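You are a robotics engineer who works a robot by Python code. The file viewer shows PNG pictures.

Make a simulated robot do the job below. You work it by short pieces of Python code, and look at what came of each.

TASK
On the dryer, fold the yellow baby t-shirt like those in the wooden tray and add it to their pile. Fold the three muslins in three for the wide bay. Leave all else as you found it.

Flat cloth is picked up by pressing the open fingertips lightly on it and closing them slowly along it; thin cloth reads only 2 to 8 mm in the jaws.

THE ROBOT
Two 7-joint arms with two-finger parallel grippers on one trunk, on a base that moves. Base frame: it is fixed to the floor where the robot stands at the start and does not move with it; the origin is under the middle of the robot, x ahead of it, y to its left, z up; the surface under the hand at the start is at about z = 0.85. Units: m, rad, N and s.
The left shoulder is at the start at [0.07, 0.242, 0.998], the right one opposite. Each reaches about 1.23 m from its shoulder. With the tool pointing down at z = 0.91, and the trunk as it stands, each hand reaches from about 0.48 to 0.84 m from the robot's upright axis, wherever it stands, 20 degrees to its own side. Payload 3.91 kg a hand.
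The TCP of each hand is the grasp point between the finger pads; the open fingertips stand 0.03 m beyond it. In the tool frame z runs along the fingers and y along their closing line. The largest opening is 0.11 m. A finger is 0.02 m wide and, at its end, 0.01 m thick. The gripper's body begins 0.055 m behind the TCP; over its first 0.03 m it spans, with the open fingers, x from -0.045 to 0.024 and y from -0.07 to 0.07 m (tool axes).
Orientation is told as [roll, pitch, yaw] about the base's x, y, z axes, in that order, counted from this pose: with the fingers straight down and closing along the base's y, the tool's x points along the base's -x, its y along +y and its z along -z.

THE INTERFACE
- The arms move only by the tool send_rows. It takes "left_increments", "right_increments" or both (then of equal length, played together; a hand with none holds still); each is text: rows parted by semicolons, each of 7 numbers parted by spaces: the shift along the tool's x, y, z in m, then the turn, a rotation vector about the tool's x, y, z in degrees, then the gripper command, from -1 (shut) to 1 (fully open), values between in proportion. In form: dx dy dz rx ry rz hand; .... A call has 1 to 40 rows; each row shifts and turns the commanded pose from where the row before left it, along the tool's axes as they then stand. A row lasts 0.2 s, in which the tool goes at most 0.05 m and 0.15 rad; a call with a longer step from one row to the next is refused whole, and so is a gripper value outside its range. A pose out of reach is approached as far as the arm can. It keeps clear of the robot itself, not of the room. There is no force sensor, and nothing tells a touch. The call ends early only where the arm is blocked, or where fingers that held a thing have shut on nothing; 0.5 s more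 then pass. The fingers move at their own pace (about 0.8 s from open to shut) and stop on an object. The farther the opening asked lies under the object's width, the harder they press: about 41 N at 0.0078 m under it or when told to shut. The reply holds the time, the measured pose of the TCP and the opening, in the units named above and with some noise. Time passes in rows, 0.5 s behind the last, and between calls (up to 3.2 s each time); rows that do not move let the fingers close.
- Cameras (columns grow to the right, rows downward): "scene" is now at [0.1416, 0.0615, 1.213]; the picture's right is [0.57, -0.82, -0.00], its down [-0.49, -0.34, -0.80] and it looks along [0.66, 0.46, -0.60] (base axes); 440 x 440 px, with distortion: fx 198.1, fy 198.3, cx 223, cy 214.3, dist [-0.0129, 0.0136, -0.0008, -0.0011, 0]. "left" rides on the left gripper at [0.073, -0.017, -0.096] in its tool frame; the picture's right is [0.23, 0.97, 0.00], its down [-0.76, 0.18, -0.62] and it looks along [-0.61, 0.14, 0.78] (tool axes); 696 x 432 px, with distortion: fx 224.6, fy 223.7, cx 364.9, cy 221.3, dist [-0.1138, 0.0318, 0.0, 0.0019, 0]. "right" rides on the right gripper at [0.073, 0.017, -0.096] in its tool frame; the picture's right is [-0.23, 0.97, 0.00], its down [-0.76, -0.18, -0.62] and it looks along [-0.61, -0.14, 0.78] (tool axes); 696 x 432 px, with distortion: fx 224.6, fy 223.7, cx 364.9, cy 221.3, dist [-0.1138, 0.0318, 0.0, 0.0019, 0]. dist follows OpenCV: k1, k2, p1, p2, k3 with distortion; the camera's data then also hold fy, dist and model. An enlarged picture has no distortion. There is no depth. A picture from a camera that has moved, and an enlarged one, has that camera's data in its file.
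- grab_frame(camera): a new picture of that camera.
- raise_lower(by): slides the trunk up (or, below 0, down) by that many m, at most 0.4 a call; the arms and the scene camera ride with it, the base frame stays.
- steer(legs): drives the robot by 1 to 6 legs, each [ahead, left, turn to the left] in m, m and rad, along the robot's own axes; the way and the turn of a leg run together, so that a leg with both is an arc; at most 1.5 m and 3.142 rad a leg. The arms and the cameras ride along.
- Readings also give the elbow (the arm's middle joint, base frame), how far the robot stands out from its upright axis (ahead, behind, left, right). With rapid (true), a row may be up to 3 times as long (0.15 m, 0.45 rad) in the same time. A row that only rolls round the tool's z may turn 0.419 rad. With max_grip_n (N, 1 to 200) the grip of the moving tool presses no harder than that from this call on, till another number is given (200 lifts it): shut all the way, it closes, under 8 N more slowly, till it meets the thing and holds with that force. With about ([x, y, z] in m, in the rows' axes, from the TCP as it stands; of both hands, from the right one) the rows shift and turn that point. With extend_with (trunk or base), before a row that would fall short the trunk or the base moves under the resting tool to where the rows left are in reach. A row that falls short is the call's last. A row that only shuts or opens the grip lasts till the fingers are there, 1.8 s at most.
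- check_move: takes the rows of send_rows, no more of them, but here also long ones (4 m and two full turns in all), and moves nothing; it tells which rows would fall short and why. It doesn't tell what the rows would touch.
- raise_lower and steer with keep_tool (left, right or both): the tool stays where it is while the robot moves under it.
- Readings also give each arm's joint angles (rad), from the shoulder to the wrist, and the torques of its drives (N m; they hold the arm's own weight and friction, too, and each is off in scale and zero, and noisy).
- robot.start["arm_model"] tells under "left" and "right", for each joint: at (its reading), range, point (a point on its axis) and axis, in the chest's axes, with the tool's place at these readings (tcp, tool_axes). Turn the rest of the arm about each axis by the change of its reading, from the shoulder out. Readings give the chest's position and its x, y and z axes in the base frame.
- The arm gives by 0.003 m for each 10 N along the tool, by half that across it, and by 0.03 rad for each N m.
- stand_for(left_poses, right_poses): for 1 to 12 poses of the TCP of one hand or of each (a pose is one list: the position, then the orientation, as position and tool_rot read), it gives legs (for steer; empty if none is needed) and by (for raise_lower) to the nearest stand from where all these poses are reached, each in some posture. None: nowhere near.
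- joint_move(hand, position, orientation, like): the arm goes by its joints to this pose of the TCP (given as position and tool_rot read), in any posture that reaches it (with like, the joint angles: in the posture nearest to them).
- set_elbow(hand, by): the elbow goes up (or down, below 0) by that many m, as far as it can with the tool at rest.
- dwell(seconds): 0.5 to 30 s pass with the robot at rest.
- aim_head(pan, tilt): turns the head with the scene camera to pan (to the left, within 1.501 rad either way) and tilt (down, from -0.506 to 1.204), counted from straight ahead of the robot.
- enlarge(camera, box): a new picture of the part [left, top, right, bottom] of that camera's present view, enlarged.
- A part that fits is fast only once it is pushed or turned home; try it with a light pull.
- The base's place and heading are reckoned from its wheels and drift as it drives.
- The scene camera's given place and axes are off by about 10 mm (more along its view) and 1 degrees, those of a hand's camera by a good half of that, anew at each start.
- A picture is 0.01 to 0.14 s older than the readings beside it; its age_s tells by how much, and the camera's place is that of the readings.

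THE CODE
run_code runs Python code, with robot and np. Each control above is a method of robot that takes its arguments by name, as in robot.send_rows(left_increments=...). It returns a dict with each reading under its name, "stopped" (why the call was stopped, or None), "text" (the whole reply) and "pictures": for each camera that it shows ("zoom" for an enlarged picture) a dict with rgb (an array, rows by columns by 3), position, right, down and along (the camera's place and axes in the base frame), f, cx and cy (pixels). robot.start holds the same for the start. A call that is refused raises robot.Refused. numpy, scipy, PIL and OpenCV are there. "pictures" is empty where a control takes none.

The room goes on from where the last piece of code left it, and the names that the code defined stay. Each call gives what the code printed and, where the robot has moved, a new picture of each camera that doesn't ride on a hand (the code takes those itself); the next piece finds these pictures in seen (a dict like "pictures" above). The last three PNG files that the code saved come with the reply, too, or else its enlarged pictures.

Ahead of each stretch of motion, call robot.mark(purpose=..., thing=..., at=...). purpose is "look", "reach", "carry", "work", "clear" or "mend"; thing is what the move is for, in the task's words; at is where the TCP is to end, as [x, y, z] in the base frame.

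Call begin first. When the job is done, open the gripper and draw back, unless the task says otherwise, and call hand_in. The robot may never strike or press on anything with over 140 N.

Request:
begin()

```text
The code runs in /workdir/runs/start0.
time_s: 0.0
left_position: [0.6112, 0.6456, 0.9863]
left_tool_rot: [0.0, -0.002, 0.002]
left_finger_gap: 0.1099
left_joint angles: [2.555, 1.464, -2.269, 1.841, 1.728, -1.812, 0.361]
left_joint torques: [20.24, -35.55, 17.14, -1.68, -0.31, -0.29, -0.84]
left_elbow: [0.137, 0.777, 1.056]
right_position: [0.6383, 0.0688, 1.0231]
right_tool_rot: [0.0, 0.002, 0.0]
right_finger_gap: 0.1099
right_joint angles: [1.864, 0.414, -1.475, 1.88, 1.887, -1.684, 1.496]
right_joint torques: [40.52, -4.54, 18.45, -2.89, -0.36, -0.06, 0.55]
right_elbow: [0.557, -0.427, 1.149]
trunk travel left (down, up): [-0.443, 0.497]
robot x, y, heading: [-0.0022, -0.0021, 0.0]
stands out: [0.69, 0.27, 0.86, 0.5]
chest position: [0.008, 0.0041, 0.9974]
chest axes: [[1.0, -0.0002, -0.008], [0.0002, 1.0, -0.0041], [0.008, 0.0041, 1.0]]
head pan, tilt: [0.604, 0.632]
at 0 s; pictures: scene
```

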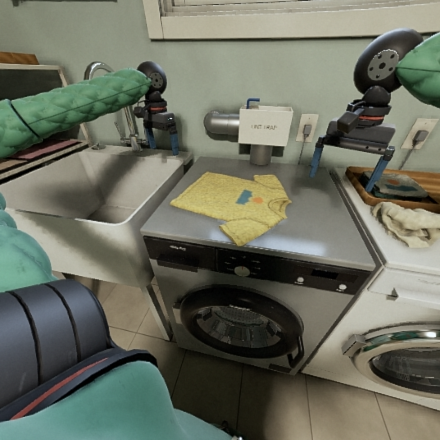

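```python
from PIL import Image
import json
print({k:(v if k not in('pictures',) else list(v.keys())) for k,v in robot.start.items()})
def save(p,name,scale=1):
    im=Image.fromarray(p['rgb'].astype(np.uint8))
    if scale!=1: im=im.resize((int(im.width*scale),int(im.height*scale)),Image.LANCZOS)
    im.save(name)
L=robot.grab_frame(camera='left'); R=robot.grab_frame(camera='right')
print(L['text'])
print({k:v for k,v in L['pictures']['left'].items() if k!='rgb'})
save(L['pictures']['left'],'l.png',1.5); save(R['pictures']['right'],'r.png',1.5)
S=robot.grab_frame(camera='scene'); save(S['pictures']['scene'],'s.png',2.5)
```

```text
{'stopped': None, 'text': 'time_s: 0.0\nleft_position: [0.6112, 0.6456, 0.9863]\nleft_tool_rot: [0.0, -0.002, 0.002]\nleft_finger_gap: 0.1099\nleft_joint angles: [2.555, 1.464, -2.269, 1.841, 1.728, -1.812, 0.361]\nleft_joint torques: [20.24, -35.55, 17.14, -1.68, -0.31, -0.29, -0.84]\nleft_elbow: [0.137, 0.777, 1.056]\nright_position: [0.6383, 0.0688, 1.0231]\nright_tool_rot: [0.0, 0.002, 0.0]\nright_finger_gap: 0.1099\nright_joint angles: [1.864, 0.414, -1.475, 1.88, 1.887, -1.684, 1.496]\nright_joint torques: [40.52, -4.54, 18.45, -2.89, -0.36, -0.06, 0.55]\nright_elbow: [0.557, -0.427, 1.149]\ntrunk travel left (down, up): [-0.443, 0.497]\nrobot x, y, heading: [-0.0022, -0.0021, 0.0]\nstands out: [0.69, 0.27, 0.86, 0.5]\nchest position: [0.008, 0.0041, 0.9974]\nchest axes: [[1.0, -0.0002, -0.008], [0.0002, 1.0, -0.0041], [0.008, 0.0041, 1.0]]\nhead pan, tilt: [0.604, 0.632]', 'time_s': 0.0, 'left_position': [0.6112, 0.6456, 0.9863], 'left_tool_rot': [0.0, -0.002, 0.002], 'left_finger_gap': 0.1099, 'left_joint angles': [2.555, 1.464, -2.269, 1.841, 1.728, -1.812, 0.361], 'left_joint torques': [20.24, -35.55, 17.14, -1.68, -0.31, -0.29, -0.84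], 'left_elbow': [0.137, 0.777, 1.056], 'right_position': [0.6383, 0.0688, 1.0231], 'right_tool_rot': [0.0, 0.002, 0.0], 'right_finger_gap': 0.1099, 'right_joint angles': [1.864, 0.414, -1.475, 1.88, 1.887, -1.684, 1.496], 'right_joint torques': [40.52, -4.54, 18.45, -2.89, -0.36, -0.06, 0.55], 'right_elbow': [0.557, -0.427, 1.149], 'trunk travel left (down, up)': [-0.443, 0.497], 'robot x, y, heading': [-0.0022, -0.0021, 0.0], 'stands out': [0.69, 0.27, 0.86, 0.5], 'chest position': [0.008, 0.0041, 0.9974], 'chest axes': [[1.0, -0.0002, -0.008], [0.0002, 1.0, -0.0041], [0.008, 0.0041, 1.0]], 'head pan, tilt': [0.604, 0.632], 'pictures': ['scene', 'right', 'left'], 'arm_model': {'left': {'at': [2.55586, 1.46485, -2.26945, 1.84045, 1.7284, -1.81113, 0.36181], 'range': [[-1.15192, 2.96706], [-0.40143, 2.56563], [-2.56563, 2.56563], [0.03491, 2.51327], [-2.86234, 2.86234], [-2.00713, 2.00713], [-3.00197, 3.00197]], 'point': [[0.062, 0.1517, 0.0019], [0.062, 0.2384, 0.0022], [0.0714, 0.3997, 0.0172], [0.1286, 0.7729, 0.0629], [0.2847, 0.7527, 0.1092], [0.5918, 0.636, 0.1944], [0.5928, 0.6364, 0.1394]], 'axis': [[0.0, -1.0, -0.0041], [-0.8377, -0.0023, 0.5462], [-0.0577, -0.994, -0.0926], [0.292, 0.0719, -0.9537], [-0.9048, 0.3439, -0.2511], [-0.3519, -0.9359, -0.0138], [-0.0175, -0.0082, 0.9998]], 'slides': [False, False, False, False, False, False, False], 'tcp': [0.5951, 0.6375, 0.0045], 'tool_axes': [[-0.9998, -0.002, -0.0175], [-0.0021, 1.0, 0.0081], [0.0175, 0.0082, -0.9998]]}, 'right': {'at': [1.86419, 0.41434, -1.47533, 1.87902, 1.88722, -1.68407, 1.49627], 'range': [[-1.15192, 2.96706], [-0.40143, 2.56563], [-2.56563, 2.56563], [0.03491, 2.51327], [-2.86234, 2.86234], [-2.00713, 2.00713], [-3.00197, 3.00197]], 'point': [[0.062, -0.16, 0.0006], [0.062, -0.2466, 0.0002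], [0.2038, -0.3121, 0.044], [0.5479, -0.4312, 0.1542], [0.5944, -0.2771, 0.1856], [0.619, 0.059, 0.2269], [0.6198, 0.0594, 0.1719]], 'axis': [[0.0, -1.0, -0.0041], [0.2968, 0.0039, -0.9549], [0.8741, -0.4037, 0.27], [-0.3321, -0.0911, 0.9388], [0.0725, 0.9899, 0.1218], [0.9971, -0.0748, 0.014], [0.0146, 0.0077, -0.9999]], 'slides': [False, False, False, False, False, False, False], 'tcp': [0.6218, 0.0604, 0.0369], 'tool_axes': [[-0.9999, 0.0004, -0.0146], [0.0002, 1.0, 0.0077], [0.0146, 0.0077, -0.9999]]}}}
taken
{'position': array([0.5386, 0.6288, 1.0828]), 'right': array([-0.2292,  0.9734,  0.001 ]), 'down': array([0.7608, 0.1785, 0.624 ]), 'along': array([ 0.6071,  0.1438, -0.7814]), 'f': 224.6, 'cx': 364.9, 'cy': 221.3, 'fy': 223.7, 'dist': array([-0.1138,  0.0318,  0.    ,  0.0019,  0.    ]), 'model': 'radial', 'age_s': 0.08}
at 0 s; pictures: l.png, r.png, s.png
```

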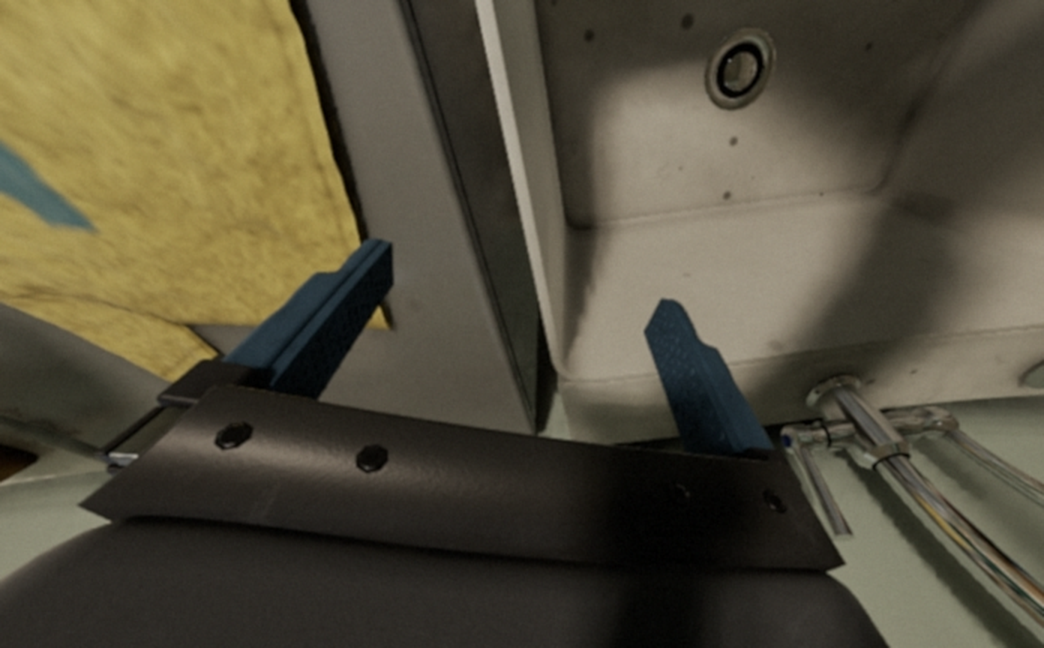

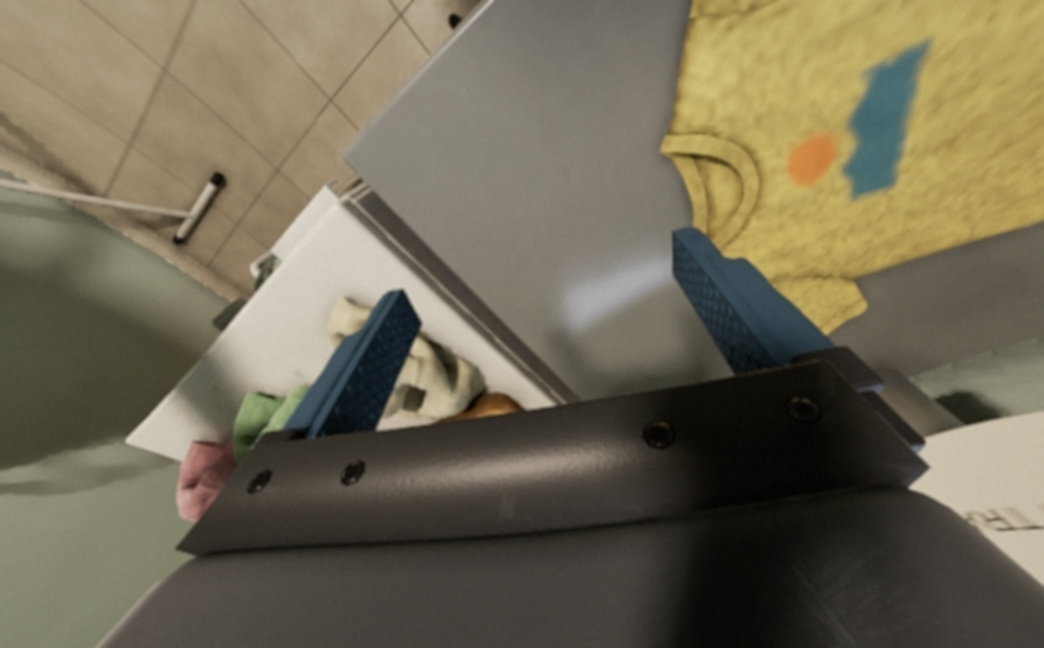

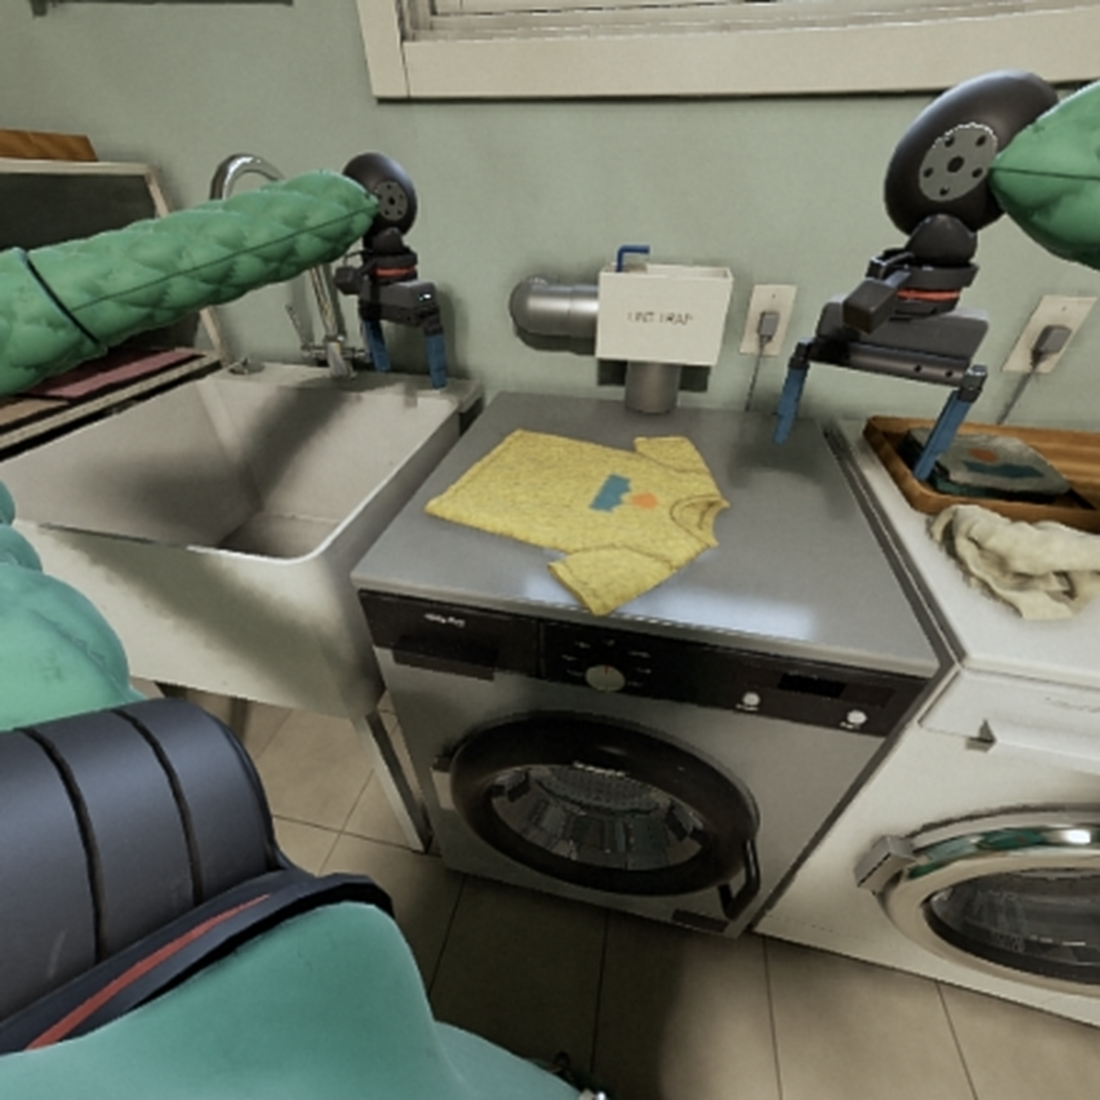

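```python
z=robot.enlarge(camera='scene',box=[160,150,310,260]); Z1=z['pictures']['zoom']; save(Z1,'z1.png')
print({k:v for k,v in Z1.items() if k!='rgb'},Z1['rgb'].shape)
z=robot.enlarge(camera='scene',box=[330,150,440,260]); Z2=z['pictures']['zoom']; save(Z2,'z2.png')
z=robot.enlarge(camera='scene',box=[0,40,140,200]); Z3=z['pictures']['zoom']; save(Z3,'z3.png')
S0=S['pictures']['scene']
```

```text
{'position': array([0.1416, 0.0615, 1.213 ]), 'right': array([ 0.5677, -0.8232, -0.0011]), 'down': array([-0.493 , -0.3389, -0.8014]), 'along': array([ 0.6593,  0.4555, -0.5982]), 'f': 579.6, 'cx': 184.3, 'cy': 247.1, 'age_s': 0.091} (440, 440, 3)
at 0 s; pictures: z1.png, z2.png, z3.png
```

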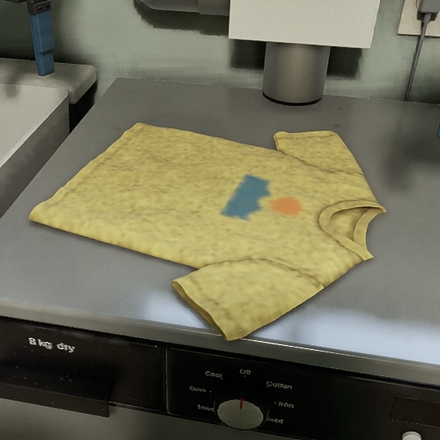

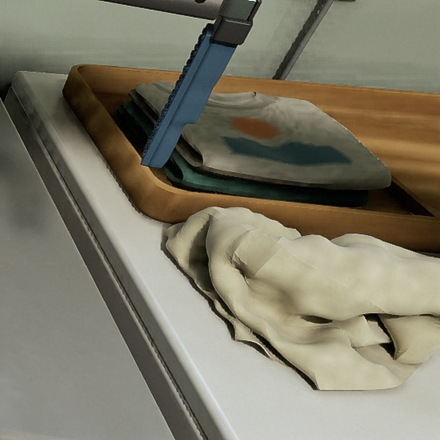

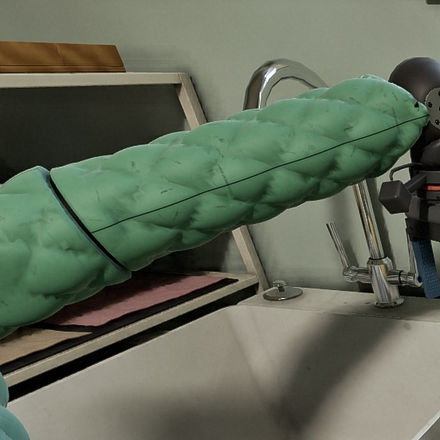

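```python
robot.mark(purpose="look",thing="wooden tray and muslins",at=[0.6383,0.0688,1.0231])
r=robot.aim_head(pan=-0.2,tilt=0.55); print(r['text'])
S1=robot.grab_frame(camera='scene')['pictures']['scene']; save(S1,'s.png',2.5)
```

```text
time_s: 1.5
left_position: [0.6107, 0.6456, 0.9863]
left_tool_rot: [-0.002, 0.0, 0.002]
left_finger_gap: 0.1099
left_joint angles: [2.557, 1.466, -2.269, 1.841, 1.73, -1.812, 0.361]
left_joint torques: [22.36, -34.94, 16.89, -2.0, -0.02, -0.34, -0.89]
left_elbow: [0.137, 0.777, 1.056]
right_position: [0.6383, 0.0684, 1.0233]
right_tool_rot: [-0.002, 0.002, 0.0]
right_finger_gap: 0.1099
right_joint angles: [1.864, 0.415, -1.475, 1.878, 1.888, -1.686, 1.496]
right_joint torques: [40.52, -4.44, 18.33, -2.57, -0.37, -0.03, 0.59]
right_elbow: [0.557, -0.427, 1.149]
trunk travel left (down, up): [-0.443, 0.497]
robot x, y, heading: [-0.0022, -0.0021, 0.0]
stands out: [0.69, 0.27, 0.86, 0.5]
chest position: [0.008, 0.0041, 0.9974]
chest axes: [[1.0, -0.0002, -0.008], [0.0002, 1.0, -0.0041], [0.008, 0.0041, 1.0]]
head pan, tilt: [-0.199, 0.548]
at 2 s; pictures: scene, s.png
```

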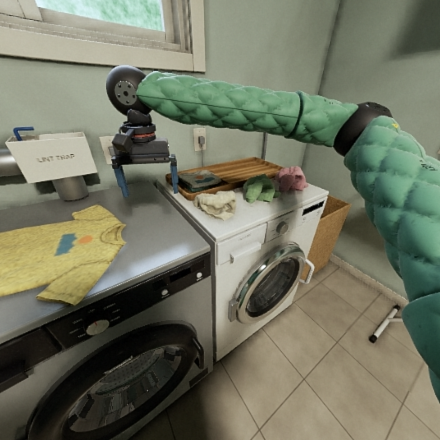

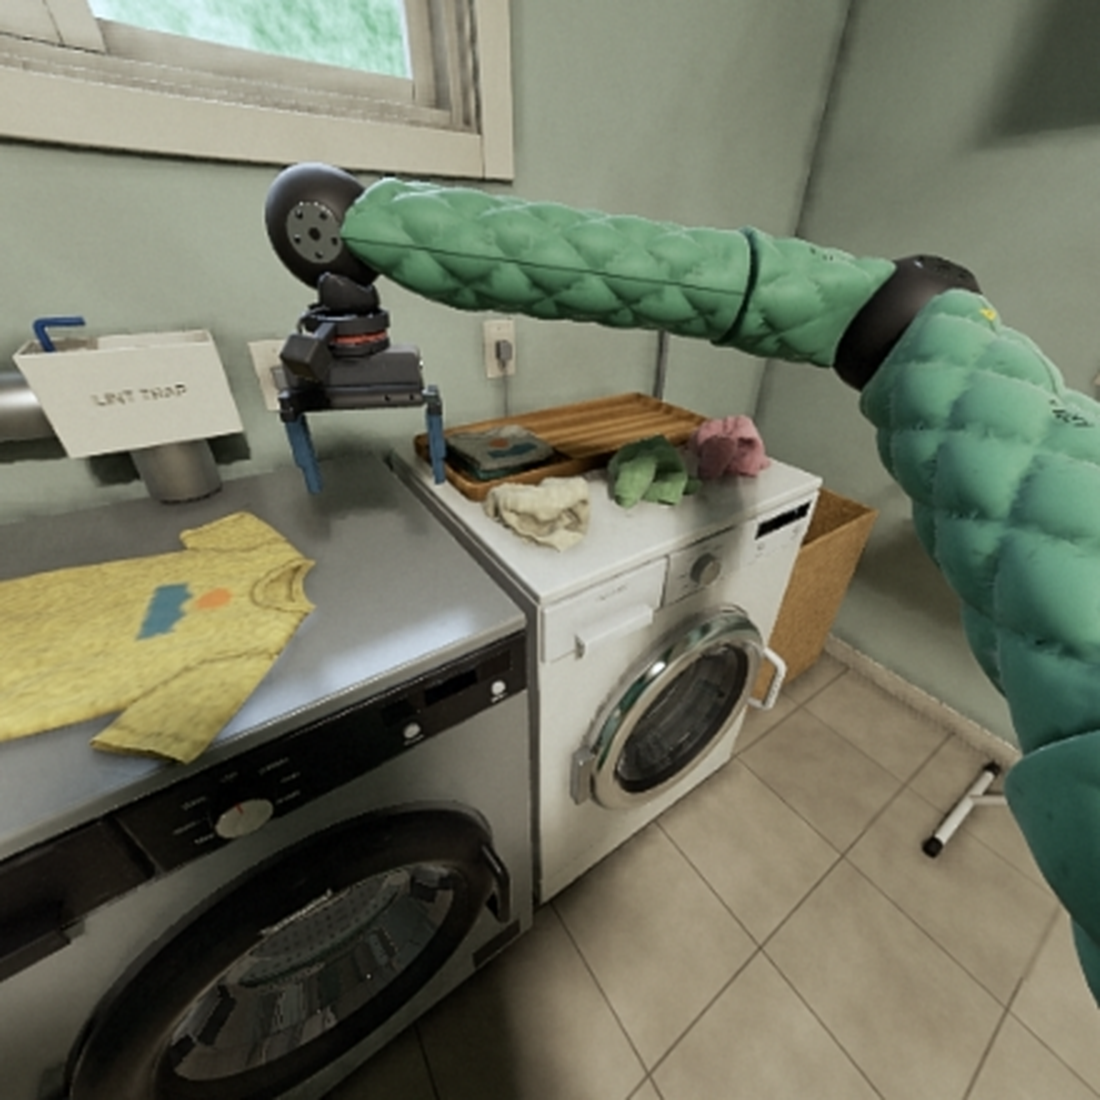

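```python
z=robot.enlarge(camera='scene',box=[160,130,320,250]); Z4=z['pictures']['zoom']; save(Z4,'z1.png',2)
z=robot.enlarge(camera='scene',box=[162,150,240,228]); Z5=z['pictures']['zoom']; save(Z5,'z2.png',2)
z=robot.enlarge(camera='scene',box=[230,135,315,220]); Z6=z['pictures']['zoom']; save(Z6,'z3.png',2)
```

```text
at 2 s; pictures: z1.png, z2.png, z3.png
```

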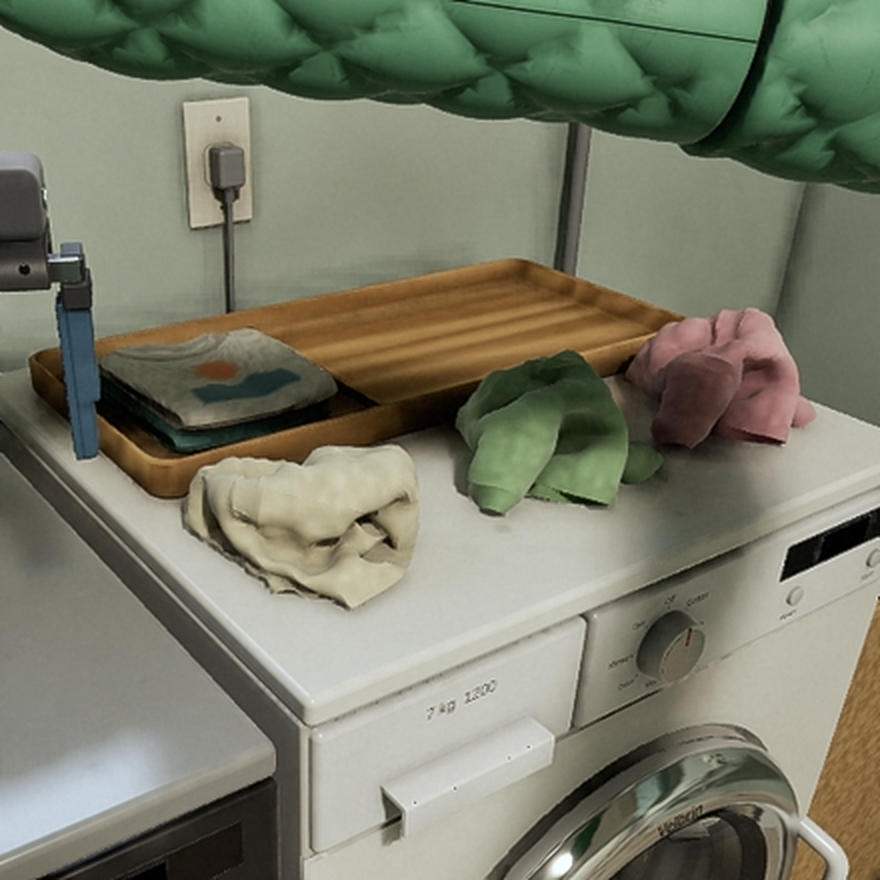

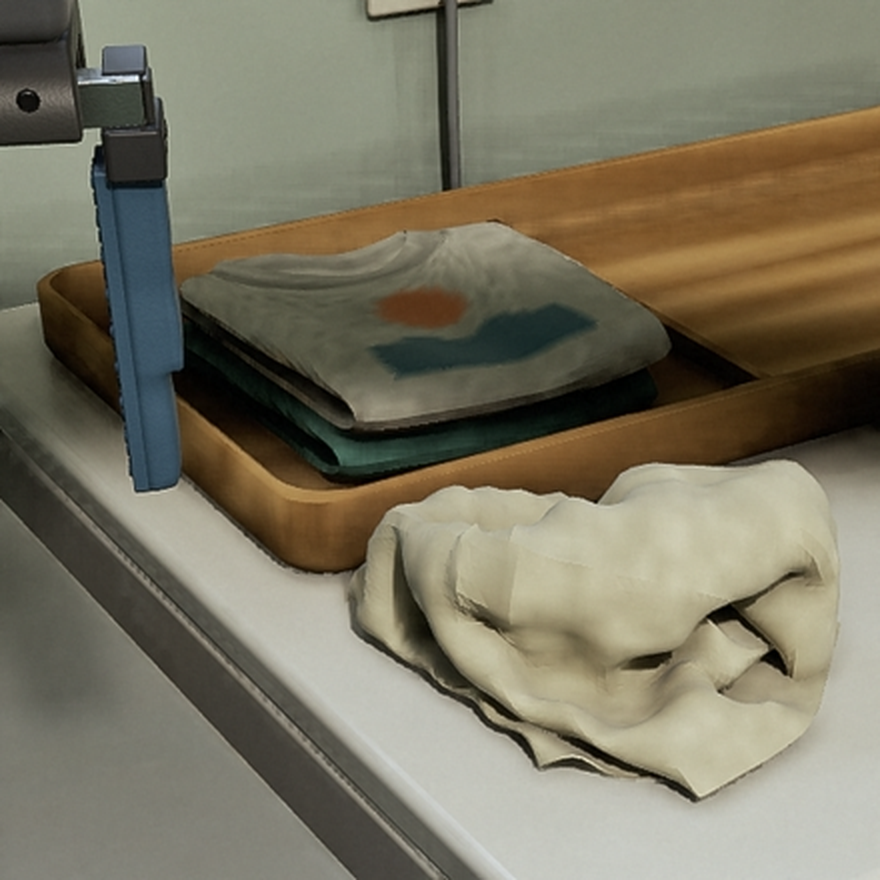

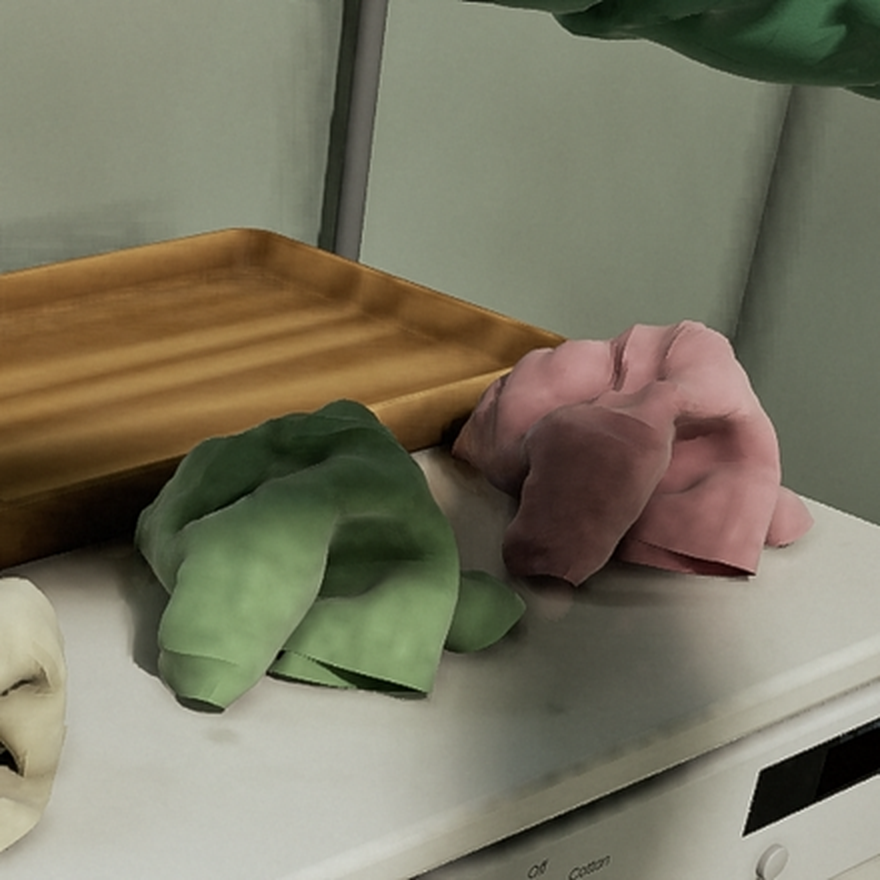

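```python
robot.mark(purpose="look",thing="muslins",at=[0.6383,0.0688,1.0231])
r=robot.aim_head(pan=1.4,tilt=0.45)
S2=robot.grab_frame(camera='scene')['pictures']['scene']; save(S2,'s.png',2.5)
```

```text
at 4 s; pictures: scene, s.png
```

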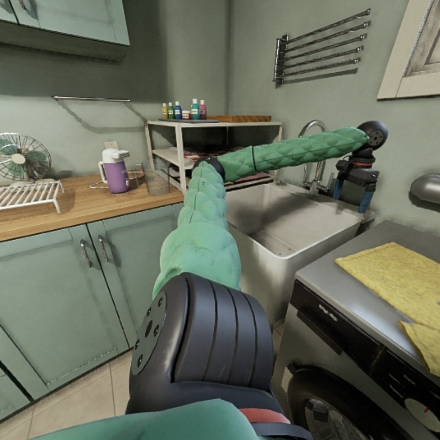

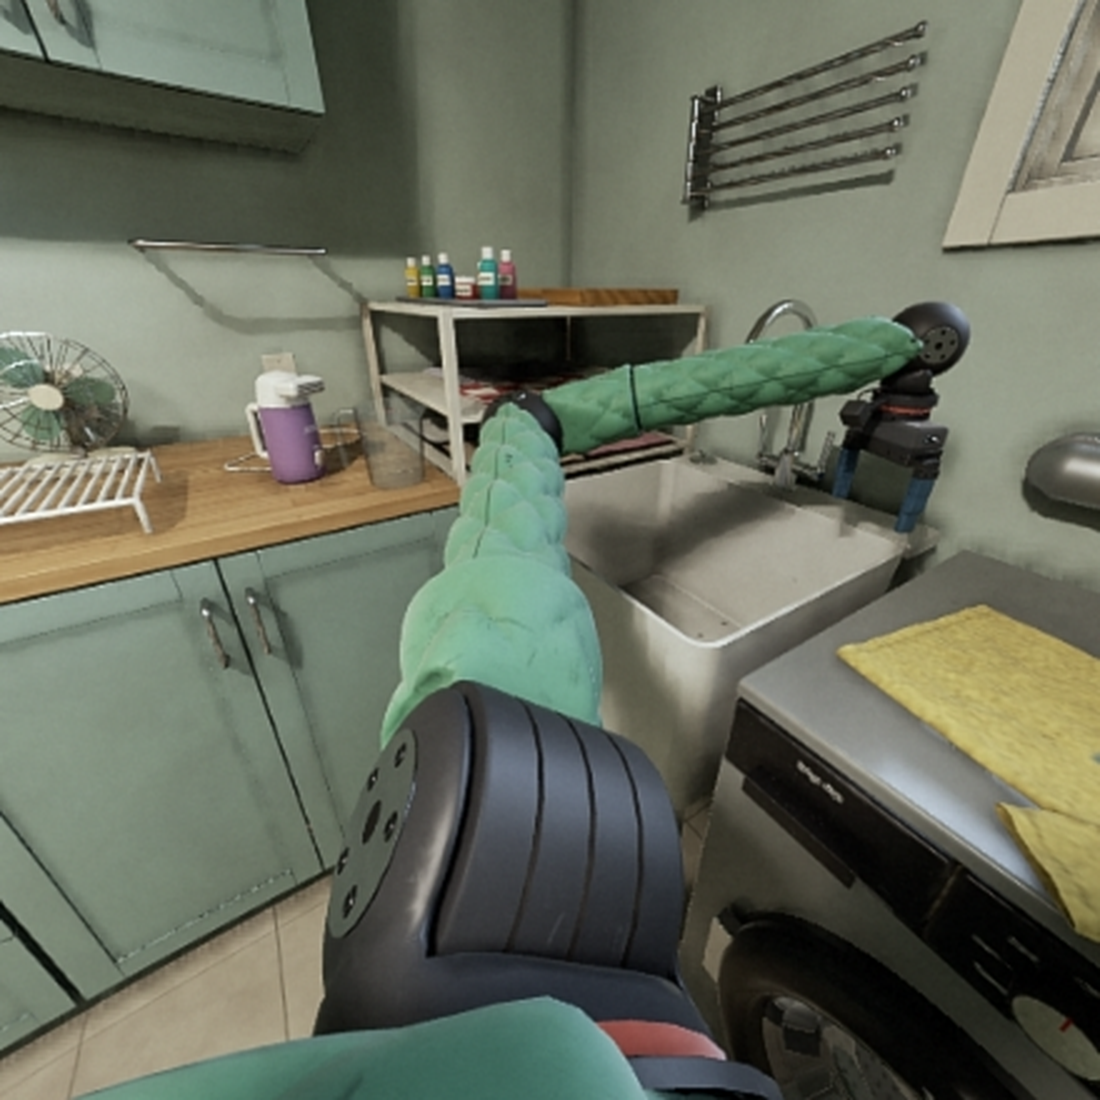

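```python
import cv2
from scipy.spatial.transform import Rotation as Rot
np.set_printoptions(precision=4,suppress=True,linewidth=150)
def Kd(p):
    K=np.array([[p['f'],0,p['cx']],[0,p.get('fy',p['f']),p['cy']],[0,0,1.]])
    d=np.array(p.get('dist',np.zeros(5)),float)
    return K,d
def Rc(p):
    M=np.stack([p['right'],p['down'],p['along']],1).astype(float)
    u,s,vt=np.linalg.svd(M); return u@vt
def ray(p,uv):
    K,d=Kd(p)
    uv=np.array(uv,float).reshape(-1,1,2)
    xy=cv2.undistortPointsIter(uv,K,d,None,None,(cv2.TERM_CRITERIA_COUNT|cv2.TERM_CRITERIA_EPS,50,1e-9)).reshape(-1,2)
    v=np.c_[xy,np.ones(len(xy))]@Rc(p).T
    return v/np.linalg.norm(v,axis=1,keepdims=True)
def hit(p,uv,z):
    v=ray(p,uv); o=np.array(p['position'],float)
    t=(z-o[2])/v[:,2]
    return o+v*t[:,None]
def proj(p,X):
    K,d=Kd(p); X=np.array(X,float).reshape(-1,3)
    c=(X-np.array(p['position']))@Rc(p)
    x=c[:,0]/c[:,2]; y=c[:,1]/c[:,2]; r2=x*x+y*y
    f=1+d[0]*r2+d[1]*r2**2+d[4]*r2**3
    xd=x*f+2*d[2]*x*y+d[3]*(r2+2*x*x); yd=y*f+d[2]*(r2+2*y*y)+2*d[3]*x*y
    out=np.c_[K[0,0]*xd+K[0,2],K[1,1]*yd+K[1,2]]
    out[c[:,2]<=0.01]=-1e4
    return out
def tri(obs):
    A=np.zeros((3,3)); b=np.zeros(3)
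    for p,uv in obs:
        v=ray(p,uv)[0]; M=np.eye(3)-np.outer(v,v); A+=M; b+=M@np.array(p['position'])
    X=np.linalg.solve(A,b)
    res=[np.linalg.norm(np.cross(X-np.array(p['position']),ray(p,uv)[0])) for p,uv in obs]
    return X,np.array(res)
L0=L['pictures']['left']; R0=R['pictures']['right']
for nm,uv in dict(FL=(352,576),FR=(940,668),BL=(500,392),BR=(820,420)).items():
    print(nm,hit(S0,np.array(uv)/2.5,0.85))
# triangulate
print('hem far',tri([(S0,np.array((519,430))/2.5),(L0,np.array((388,329))/1.5),(S2,np.array((985,605))/2.5)]))
print('sun',tri([(S0,np.array((645,500))/2.5),(R0,np.array((812,159))/1.5),(S1,np.array((213,599))/2.5)]))
print('dryer FR',tri([(S0,np.array((940,668))/2.5),(R0,np.array((344,158))/1.5),(S1,np.array((527,617))/2.5)]))
print('washer FL',tri([(S0,np.array((962,660))/2.5),(R0,np.array((338,200))/1.5),(S1,np.array((541,598))/2.5)]))
print('washer FR',tri([(R0,np.array((126,441))/1.5),(S1,np.array((822,480))/2.5)]))
```

```text
FL [[0.3515 0.4829 0.85  ]]
FR [[ 0.5731 -0.0611  0.85  ]]
BL [[0.8726 0.706  0.85  ]]
BR [[1.0922 0.1468 0.85  ]]
hem far (array([0.7252, 0.5422, 0.8661]), array([0.0011, 0.0073, 0.0082]))
sun (array([0.6488, 0.2684, 0.8697]), array([0.0058, 0.0075, 0.0052]))
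dryer FR (array([ 0.5719, -0.0655,  0.8572]), array([0.0073, 0.0048, 0.0028]))
washer FL (array([ 0.5973, -0.0846,  0.8582]), array([0.0112, 0.0067, 0.0049]))
washer FR (array([ 0.811 , -0.6027,  0.8706]), array([0.0038, 0.0038]))
at 4 s; pictures: none, as the robot has not moved
```

```python
TH=np.radians(22.2)
U=np.array([np.cos(TH),np.sin(TH),0]); V=np.array([-np.sin(TH),np.cos(TH),0]); EZ=np.array([0,0,1.])
def W(u,v,z): return u*U+v*V+z*EZ
def D(X):
    X=np.array(X,float); return np.stack([X@U,X@V,X[...,2]],-1)
def ortho(p,z,ur,vr,res=0.001,name=None,grid=0.05,marks=None):
    us=np.arange(ur[1],ur[0],-res); vs=np.arange(vr[1],vr[0],-res)
    uu,vv=np.meshgrid(us,vs,indexing='ij')
    X=uu[...,None]*U+vv[...,None]*V+z*EZ
    px=proj(p,X.reshape(-1,3)).reshape(len(us),len(vs),2).astype(np.float32)
    im=cv2.remap(p['rgb'].astype(np.uint8),px[...,0],px[...,1],cv2.INTER_CUBIC)
    raw=im.copy()
    if grid:
        ov=im.copy()
        for u in np.arange(np.ceil(ur[0]/grid)*grid,ur[1],grid):
            r=int(round((ur[1]-u)/res)); cv2.line(ov,(0,r),(im.shape[1],r),(255,255,255),1)
        for v in np.arange(np.ceil(vr[0]/grid)*grid,vr[1],grid):
            c=int(round((vr[1]-v)/res)); cv2.line(ov,(c,0),(c,im.shape[0]),(255,255,255),1)
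        im=cv2.addWeighted(im,0.8,ov,0.2,0)
        for u in np.arange(np.ceil(ur[0]/grid)*grid,ur[1],grid):
            r=int(round((ur[1]-u)/res)); cv2.putText(im,'%.2f'%u,(2,r+4),0,0.4,(255,0,0),1,cv2.LINE_AA)
        for v in np.arange(np.ceil(vr[0]/grid)*grid,vr[1],grid):
            c=int(round((vr[1]-v)/res)); cv2.putText(im,'%.2f'%v,(c-15,12),0,0.4,(255,0,0),1,cv2.LINE_AA)
    if marks is not None:
        for m in marks: cv2.circle(im,(int(round((vr[1]-m[1])/res)),int(round((ur[1]-m[0])/res))),4,(255,0,255),1,cv2.LINE_AA)
    if name: Image.fromarray(im).save(name)
    return raw
ortho(Z1,0.857,(0.45,1.15),(-0.35,0.4),0.0008,'o1.png')
ortho(Z4,0.885,(0.45,1.2),(-1.0,-0.25),0.0008,'o2.png');
ortho(S1,0.855,(0.3,1.2),(-1.1,0.4),0.0013,'o3.png');
```

```text
at 4 s; pictures: o1.png, o2.png, o3.png
```

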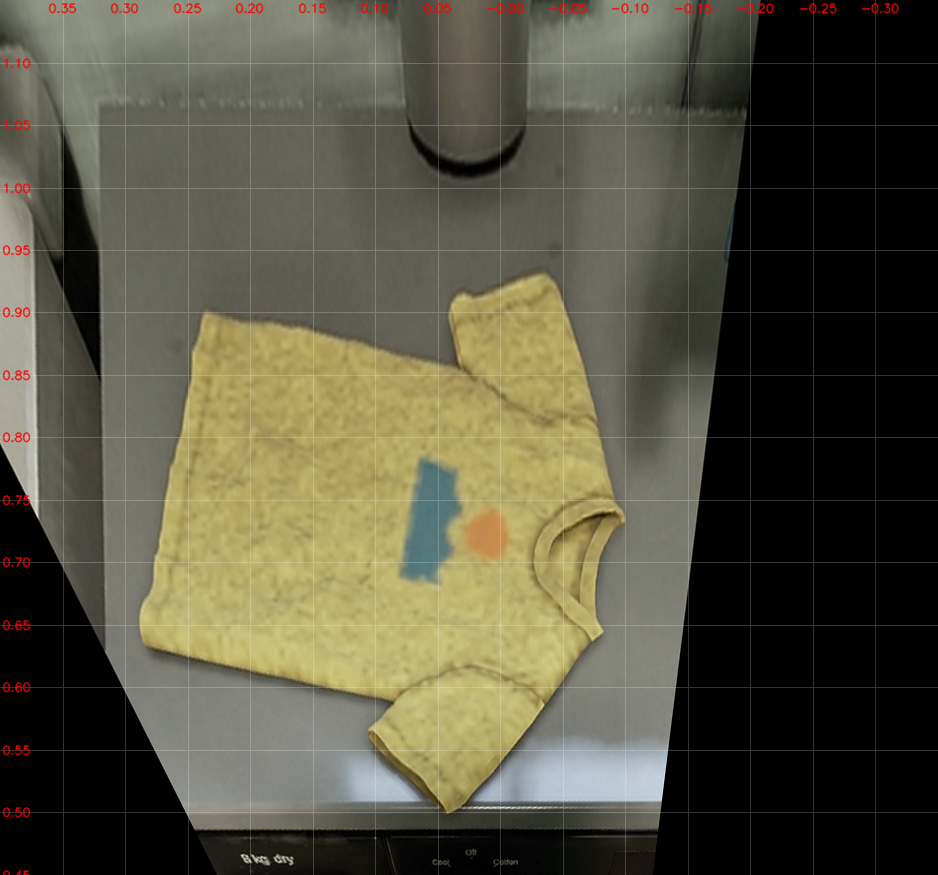

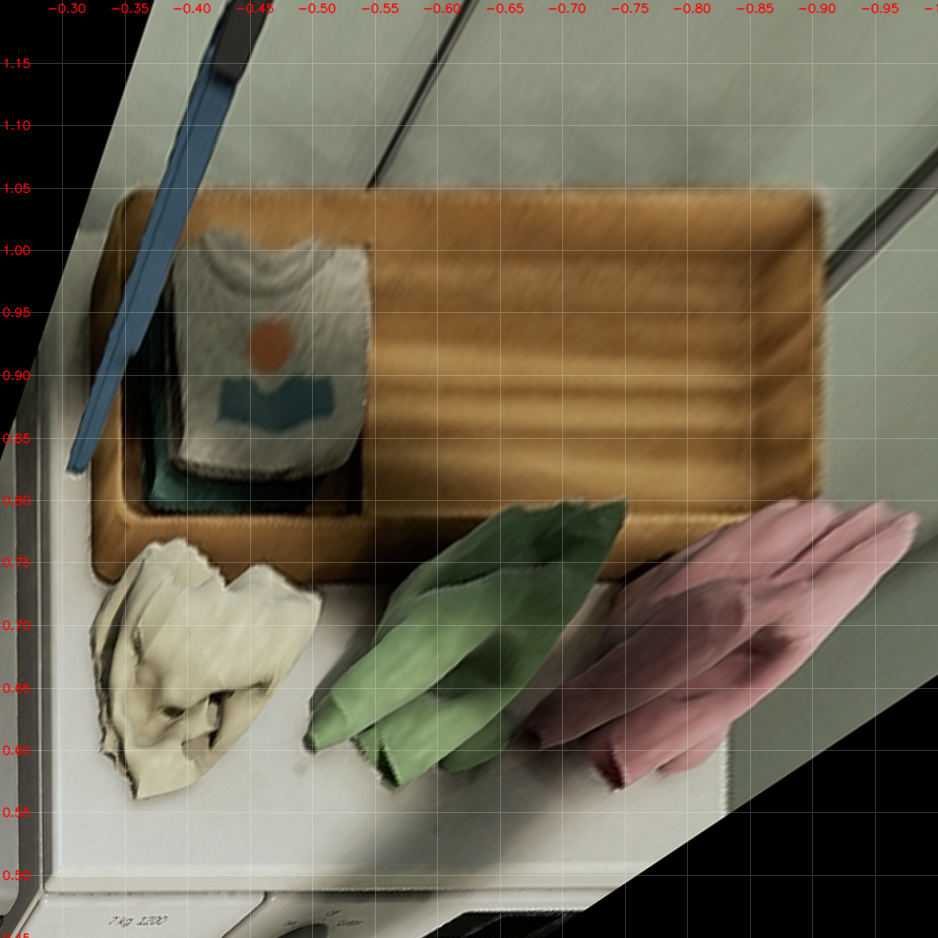

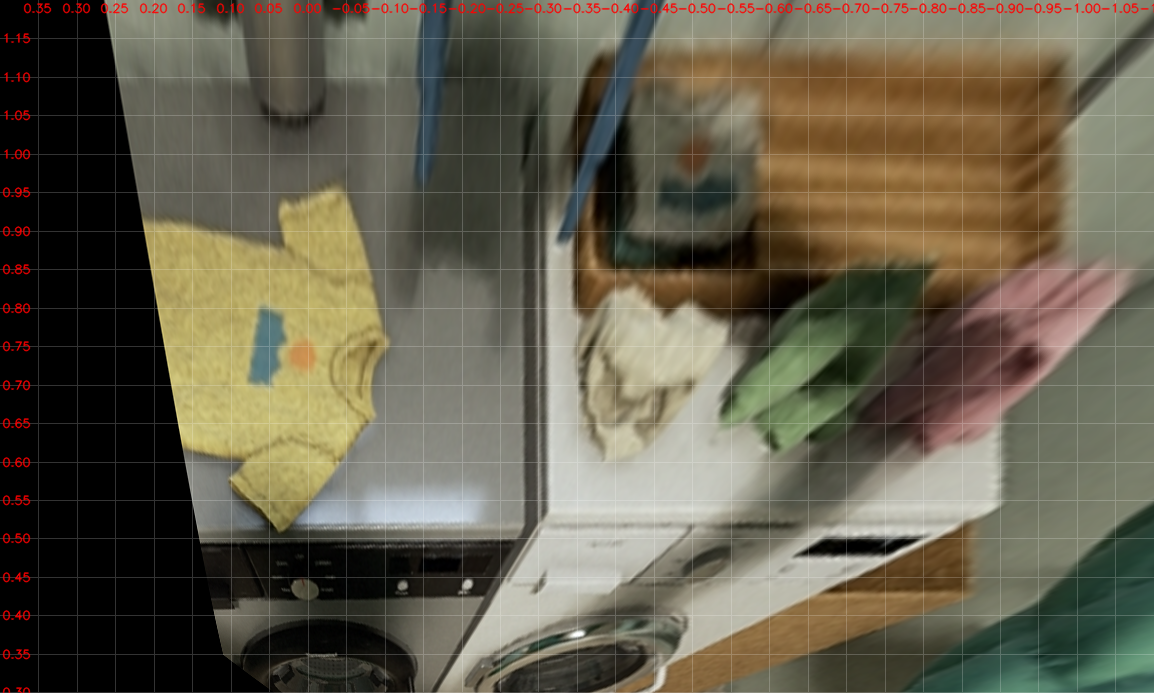

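```python
AM=robot.start['arm_model']
def fk(h,q,full=False):
    m=AM[h]; R=np.eye(3); t=np.zeros(3); pts=[]; axs=[]
    for i in range(7):
        a=np.array(m['axis'][i]); a=a/np.linalg.norm(a); p=np.array(m['point'][i])
        pts.append(R@p+t); axs.append(R@a)
        Ri=Rot.from_rotvec(a*(q[i]-m['at'][i])).as_matrix()
        t=R@(p-Ri@p)+t; R=R@Ri
    P=R@np.array(m['tcp'])+t; Rt=R@np.array(m['tool_axes']).T
    return (P,Rt,np.array(pts),np.array(axs)) if full else (P,Rt)
R0T=np.diag([-1.,1,-1])
def rpy2R(r): return Rot.from_euler('xyz',r).as_matrix()@R0T
def R2rpy(R): return Rot.from_matrix(R@R0T.T).as_euler('xyz')
st=r
for h in('left','right'):
    P,Rt,pts,ax=fk(h,st[h+'_joint angles'],True)
    C=np.array(st['chest axes']).T
    print(C@P+st['chest position'],R2rpy(C@Rt),np.linalg.norm(np.diff(pts,axis=0),axis=1))
    P,Rt,pts,ax=fk(h,np.zeros(7),True); print(pts,ax,P,Rt,sep='\n')
for nm,uv in dict(c1=(460,503),c2=(0,605)).items(): print(nm,D(hit(S2,np.array(uv)/2.5,0.9)))
for uv in [(325,870),(0,1058)]: print(D(hit(S2,np.array(uv)/2.5,0.1)))
for uv in [(932,853),(992,770),(830,645),(1010,750)]: print('floor',D(hit(S1,np.array(uv)/2.5,0.0)))
print(robot.stand_for(left_poses=[list(W(0.9,0.2,0.88))+[0,0,TH],list(W(0.55,0.2,0.88))+[0,0,TH]],right_poses=[list(W(0.9,-0.2,0.88))+[0,0,TH],list(W(0.55,-0.2,0.88))+[0,0,TH]]))
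```

```text
[0.6032 0.6412 0.9946] [ 0.0035 -0.0078  0.0006] [0.0867 0.1623 0.3803 0.1641 0.3394 0.055 ]
[[ 0.062   0.1517  0.0019]
 [ 0.062   0.2384  0.0023]
 [ 0.0632  0.2391 -0.16  ]
 [ 0.1032  0.2407 -0.5382]
 [ 0.0674  0.2414 -0.6983]
 [ 0.07    0.2428 -1.0376]
 [ 0.0705  0.243  -1.0926]]
[[ 0.     -1.     -0.0041]
 [ 1.     -0.0001  0.0079]
 [-0.0079 -0.0042  1.    ]
 [-0.0001 -1.     -0.0042]
 [-0.0079 -0.0042  1.    ]
 [-0.0002 -1.     -0.0042]
 [-0.0079 -0.0042  1.    ]]
[ 0.0715  0.2436 -1.2276]
[[-0.9999  0.0002  0.0079]
 [ 0.0002  1.      0.0042]
 [-0.0078  0.0041 -0.9999]]
[0.6305 0.0638 1.0293] [ 0.0025 -0.0055 -0.0017] [0.0866 0.1622 0.3804 0.164  0.3395 0.055 ]
[[ 0.062  -0.16    0.0006]
 [ 0.062  -0.2466  0.0003]
 [ 0.0632 -0.2459 -0.162 ]
 [ 0.1033 -0.2444 -0.5403]
 [ 0.0675 -0.2438 -0.7003]
 [ 0.0701 -0.2424 -1.0398]
 [ 0.0705 -0.2422 -1.0948]]
[[ 0.     -1.     -0.0041]
 [-1.      0.     -0.008 ]
 [ 0.0079  0.0041 -1.    ]
 [-0.     -1.     -0.004 ]
 [ 0.0079  0.004  -1.    ]
 [-0.     -1.     -0.0039]
 [ 0.0079  0.0039 -1.    ]]
[ 0.0716 -0.2417 -1.2298]
[[-1.     -0.      0.0079]
 [ 0.0001  1.      0.0039]
 [-0.0079  0.0039 -1.    ]]
c1 [[0.3939 0.8477 0.9   ]]
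c2 [[-0.1871  0.8446  0.9   ]]
[[0.0188 0.8951 0.1   ]]
[[-0.4648  0.8782  0.1   ]]
floor [[ 0.145  -1.1269  0.    ]]
floor [[ 0.1545 -1.487   0.    ]]
floor [[ 0.6601 -1.5666  0.    ]]
floor [[ 0.1522 -1.5993  0.    ]]
{'stopped': None, 'text': 'legs: [[0.0, 0.075, 0.0], [0.0, 0.0, 0.262]]\nby: 0.0', 'legs': [[0.0, 0.075, 0.0], [0.0, 0.0, 0.262]], 'by': 0.0, 'pictures': {}}
at 4 s; pictures: scene
```

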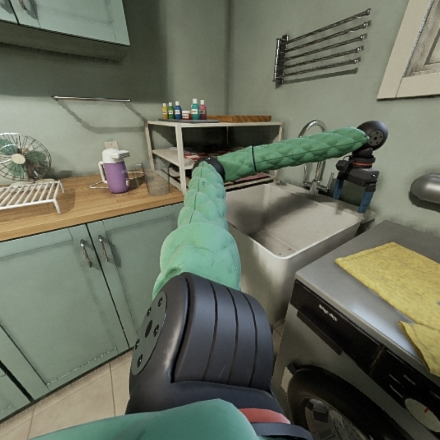

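```python
robot.mark(purpose="reach",thing="yellow baby t-shirt",at=[0.6383,0.0688,1.0231])
r=robot.steer(legs=[[0.0785,0.0154,0.3875]],keep_tool='both'); print(r['text'])
r=robot.raise_lower(by=0.28,keep_tool='both'); print(r['text'])
r=robot.aim_head(pan=-0.15,tilt=0.8)
S3=robot.grab_frame(camera='scene')['pictures']['scene']; save(S3,'s.png',2.5)
```

```text
time_s: 7.7
left_position: [0.5985, 0.6571, 0.9861]
left_tool_rot: [0.002, -0.004, 0.026]
left_finger_gap: 0.1099
left_joint angles: [2.32, 0.976, -2.192, 1.848, 1.948, -1.487, 0.349]
left_joint torques: [35.14, -19.18, 16.58, -5.78, -0.28, -0.28, -0.71]
left_elbow: [0.105, 0.778, 1.206]
right_position: [0.6375, 0.0815, 1.0232]
right_tool_rot: [0.004, -0.002, 0.021]
right_finger_gap: 0.1099
right_joint angles: [1.911, 0.927, -1.447, 2.264, 1.974, -1.733, 1.77]
right_joint torques: [28.21, -12.1, 15.13, -4.11, -0.39, -0.02, 0.51]
right_elbow: [0.702, -0.409, 1.121]
trunk travel left (down, up): [-0.444, 0.496]
robot x, y, heading: [0.0729, 0.0289, 0.407]
stands out: [0.79, 0.27, 0.77, 0.74]
chest position: [0.0814, 0.0345, 0.9978]
chest axes: [[0.9177, 0.3971, -0.0083], [-0.3971, 0.9178, -0.0007], [0.0073, 0.0039, 1.0]]
head pan, tilt: [1.4, 0.452]
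time_s: 12.4
left_position: [0.5984, 0.6565, 0.9854]
left_tool_rot: [0.002, -0.005, 0.026]
left_finger_gap: 0.1099
left_joint angles: [2.009, 0.96, -2.332, 1.899, 1.682, -1.117, 0.438]
left_joint torques: [38.75, -11.13, 16.55, -1.34, -0.01, -0.15, -0.83]
left_elbow: [0.159, 0.797, 1.394]
right_position: [0.6373, 0.0807, 1.0226]
right_tool_rot: [0.004, -0.002, 0.021]
right_finger_gap: 0.1099
right_joint angles: [1.567, 0.956, -1.709, 2.365, 1.457, -1.47, 1.803]
right_joint torques: [29.07, -3.71, 16.01, 3.85, -0.29, -0.08, 0.47]
right_elbow: [0.715, -0.415, 1.27]
trunk travel left (down, up): [-0.724, 0.216]
robot x, y, heading: [0.0729, 0.0288, 0.407]
stands out: [0.8, 0.27, 0.77, 0.74]
chest position: [0.0838, 0.0357, 1.2751]
chest axes: [[0.9178, 0.397, -0.0086], [-0.397, 0.9178, -0.0007], [0.0076, 0.004, 1.0]]
head pan, tilt: [1.4, 0.452]
at 14 s; pictures: scene, s.png
```

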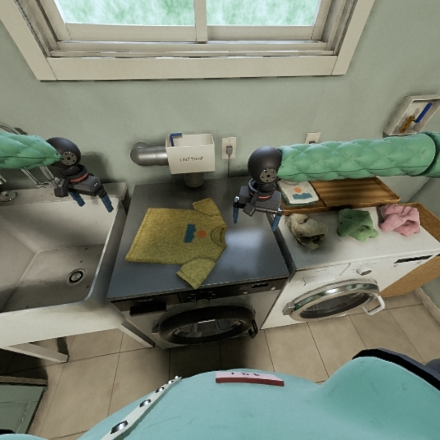

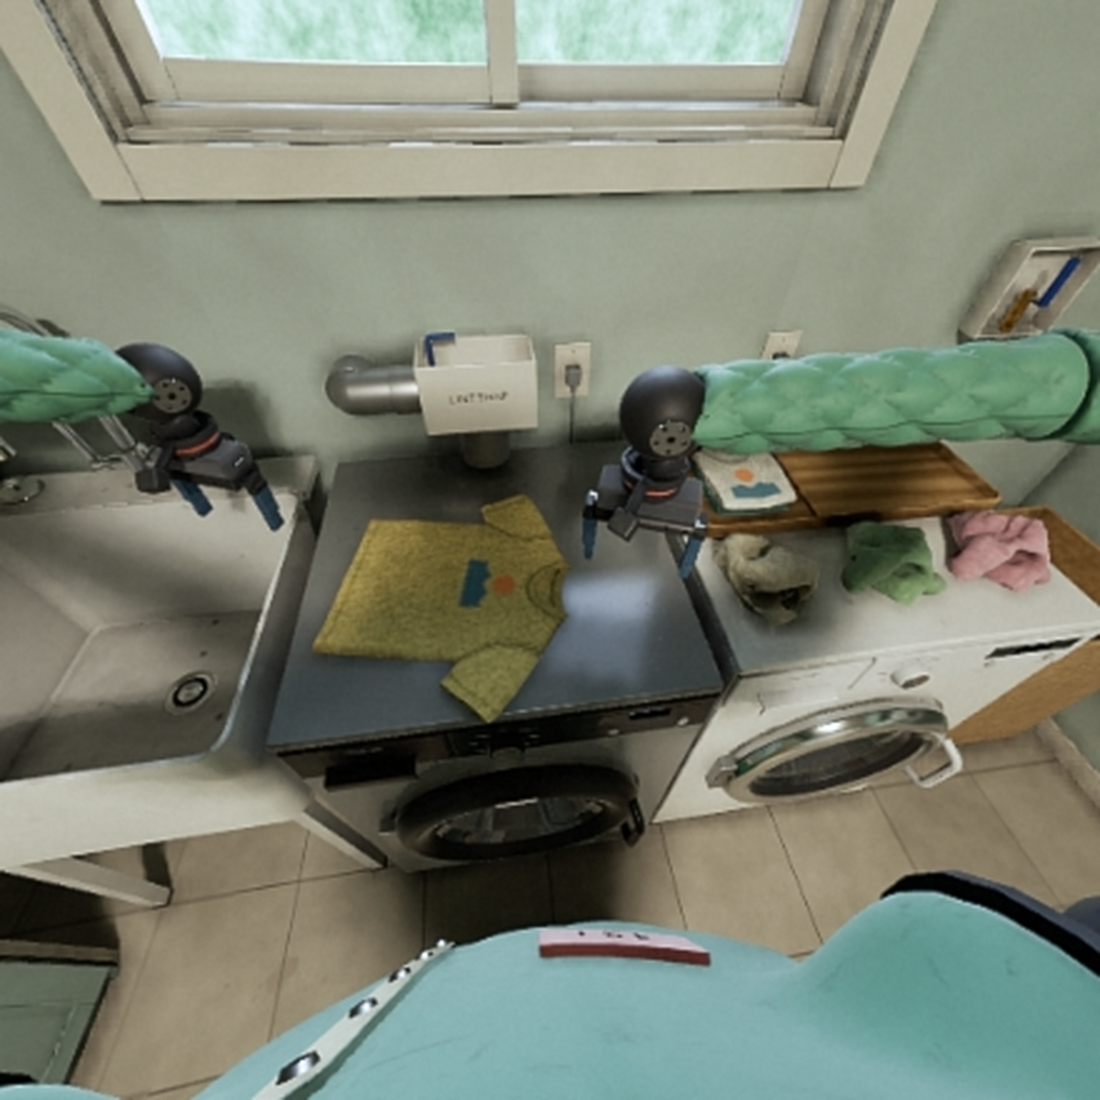

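```python
st=r
def zoom(box,cam='scene'): return robot.enlarge(camera=cam,box=[int(b) for b in box])['pictures']['zoom']
def grab(c): return robot.grab_frame(camera=c)['pictures'][c]
Za=zoom([100,130,300,330]); save(Za,'z1.png',2.4)
Zb=zoom([270,160,350,240]); Zc=zoom([330,170,430,270]); Zd=zoom([272,190,346,264])
Image.fromarray(np.vstack([np.hstack([Zb['rgb'],Zc['rgb']]),np.hstack([Zd['rgb'],zoom([355,180,429,254])['rgb']])]).astype(np.uint8)).resize((1200,1200),Image.LANCZOS).save('z2.png')
L1=grab('left'); R1=grab('right')
ortho(Za,0.855,(0.4,1.15),(-0.35,0.4),0.0008,'o1.png');
```

```text
at 14 s; pictures: z1.png, z2.png, o1.png
```

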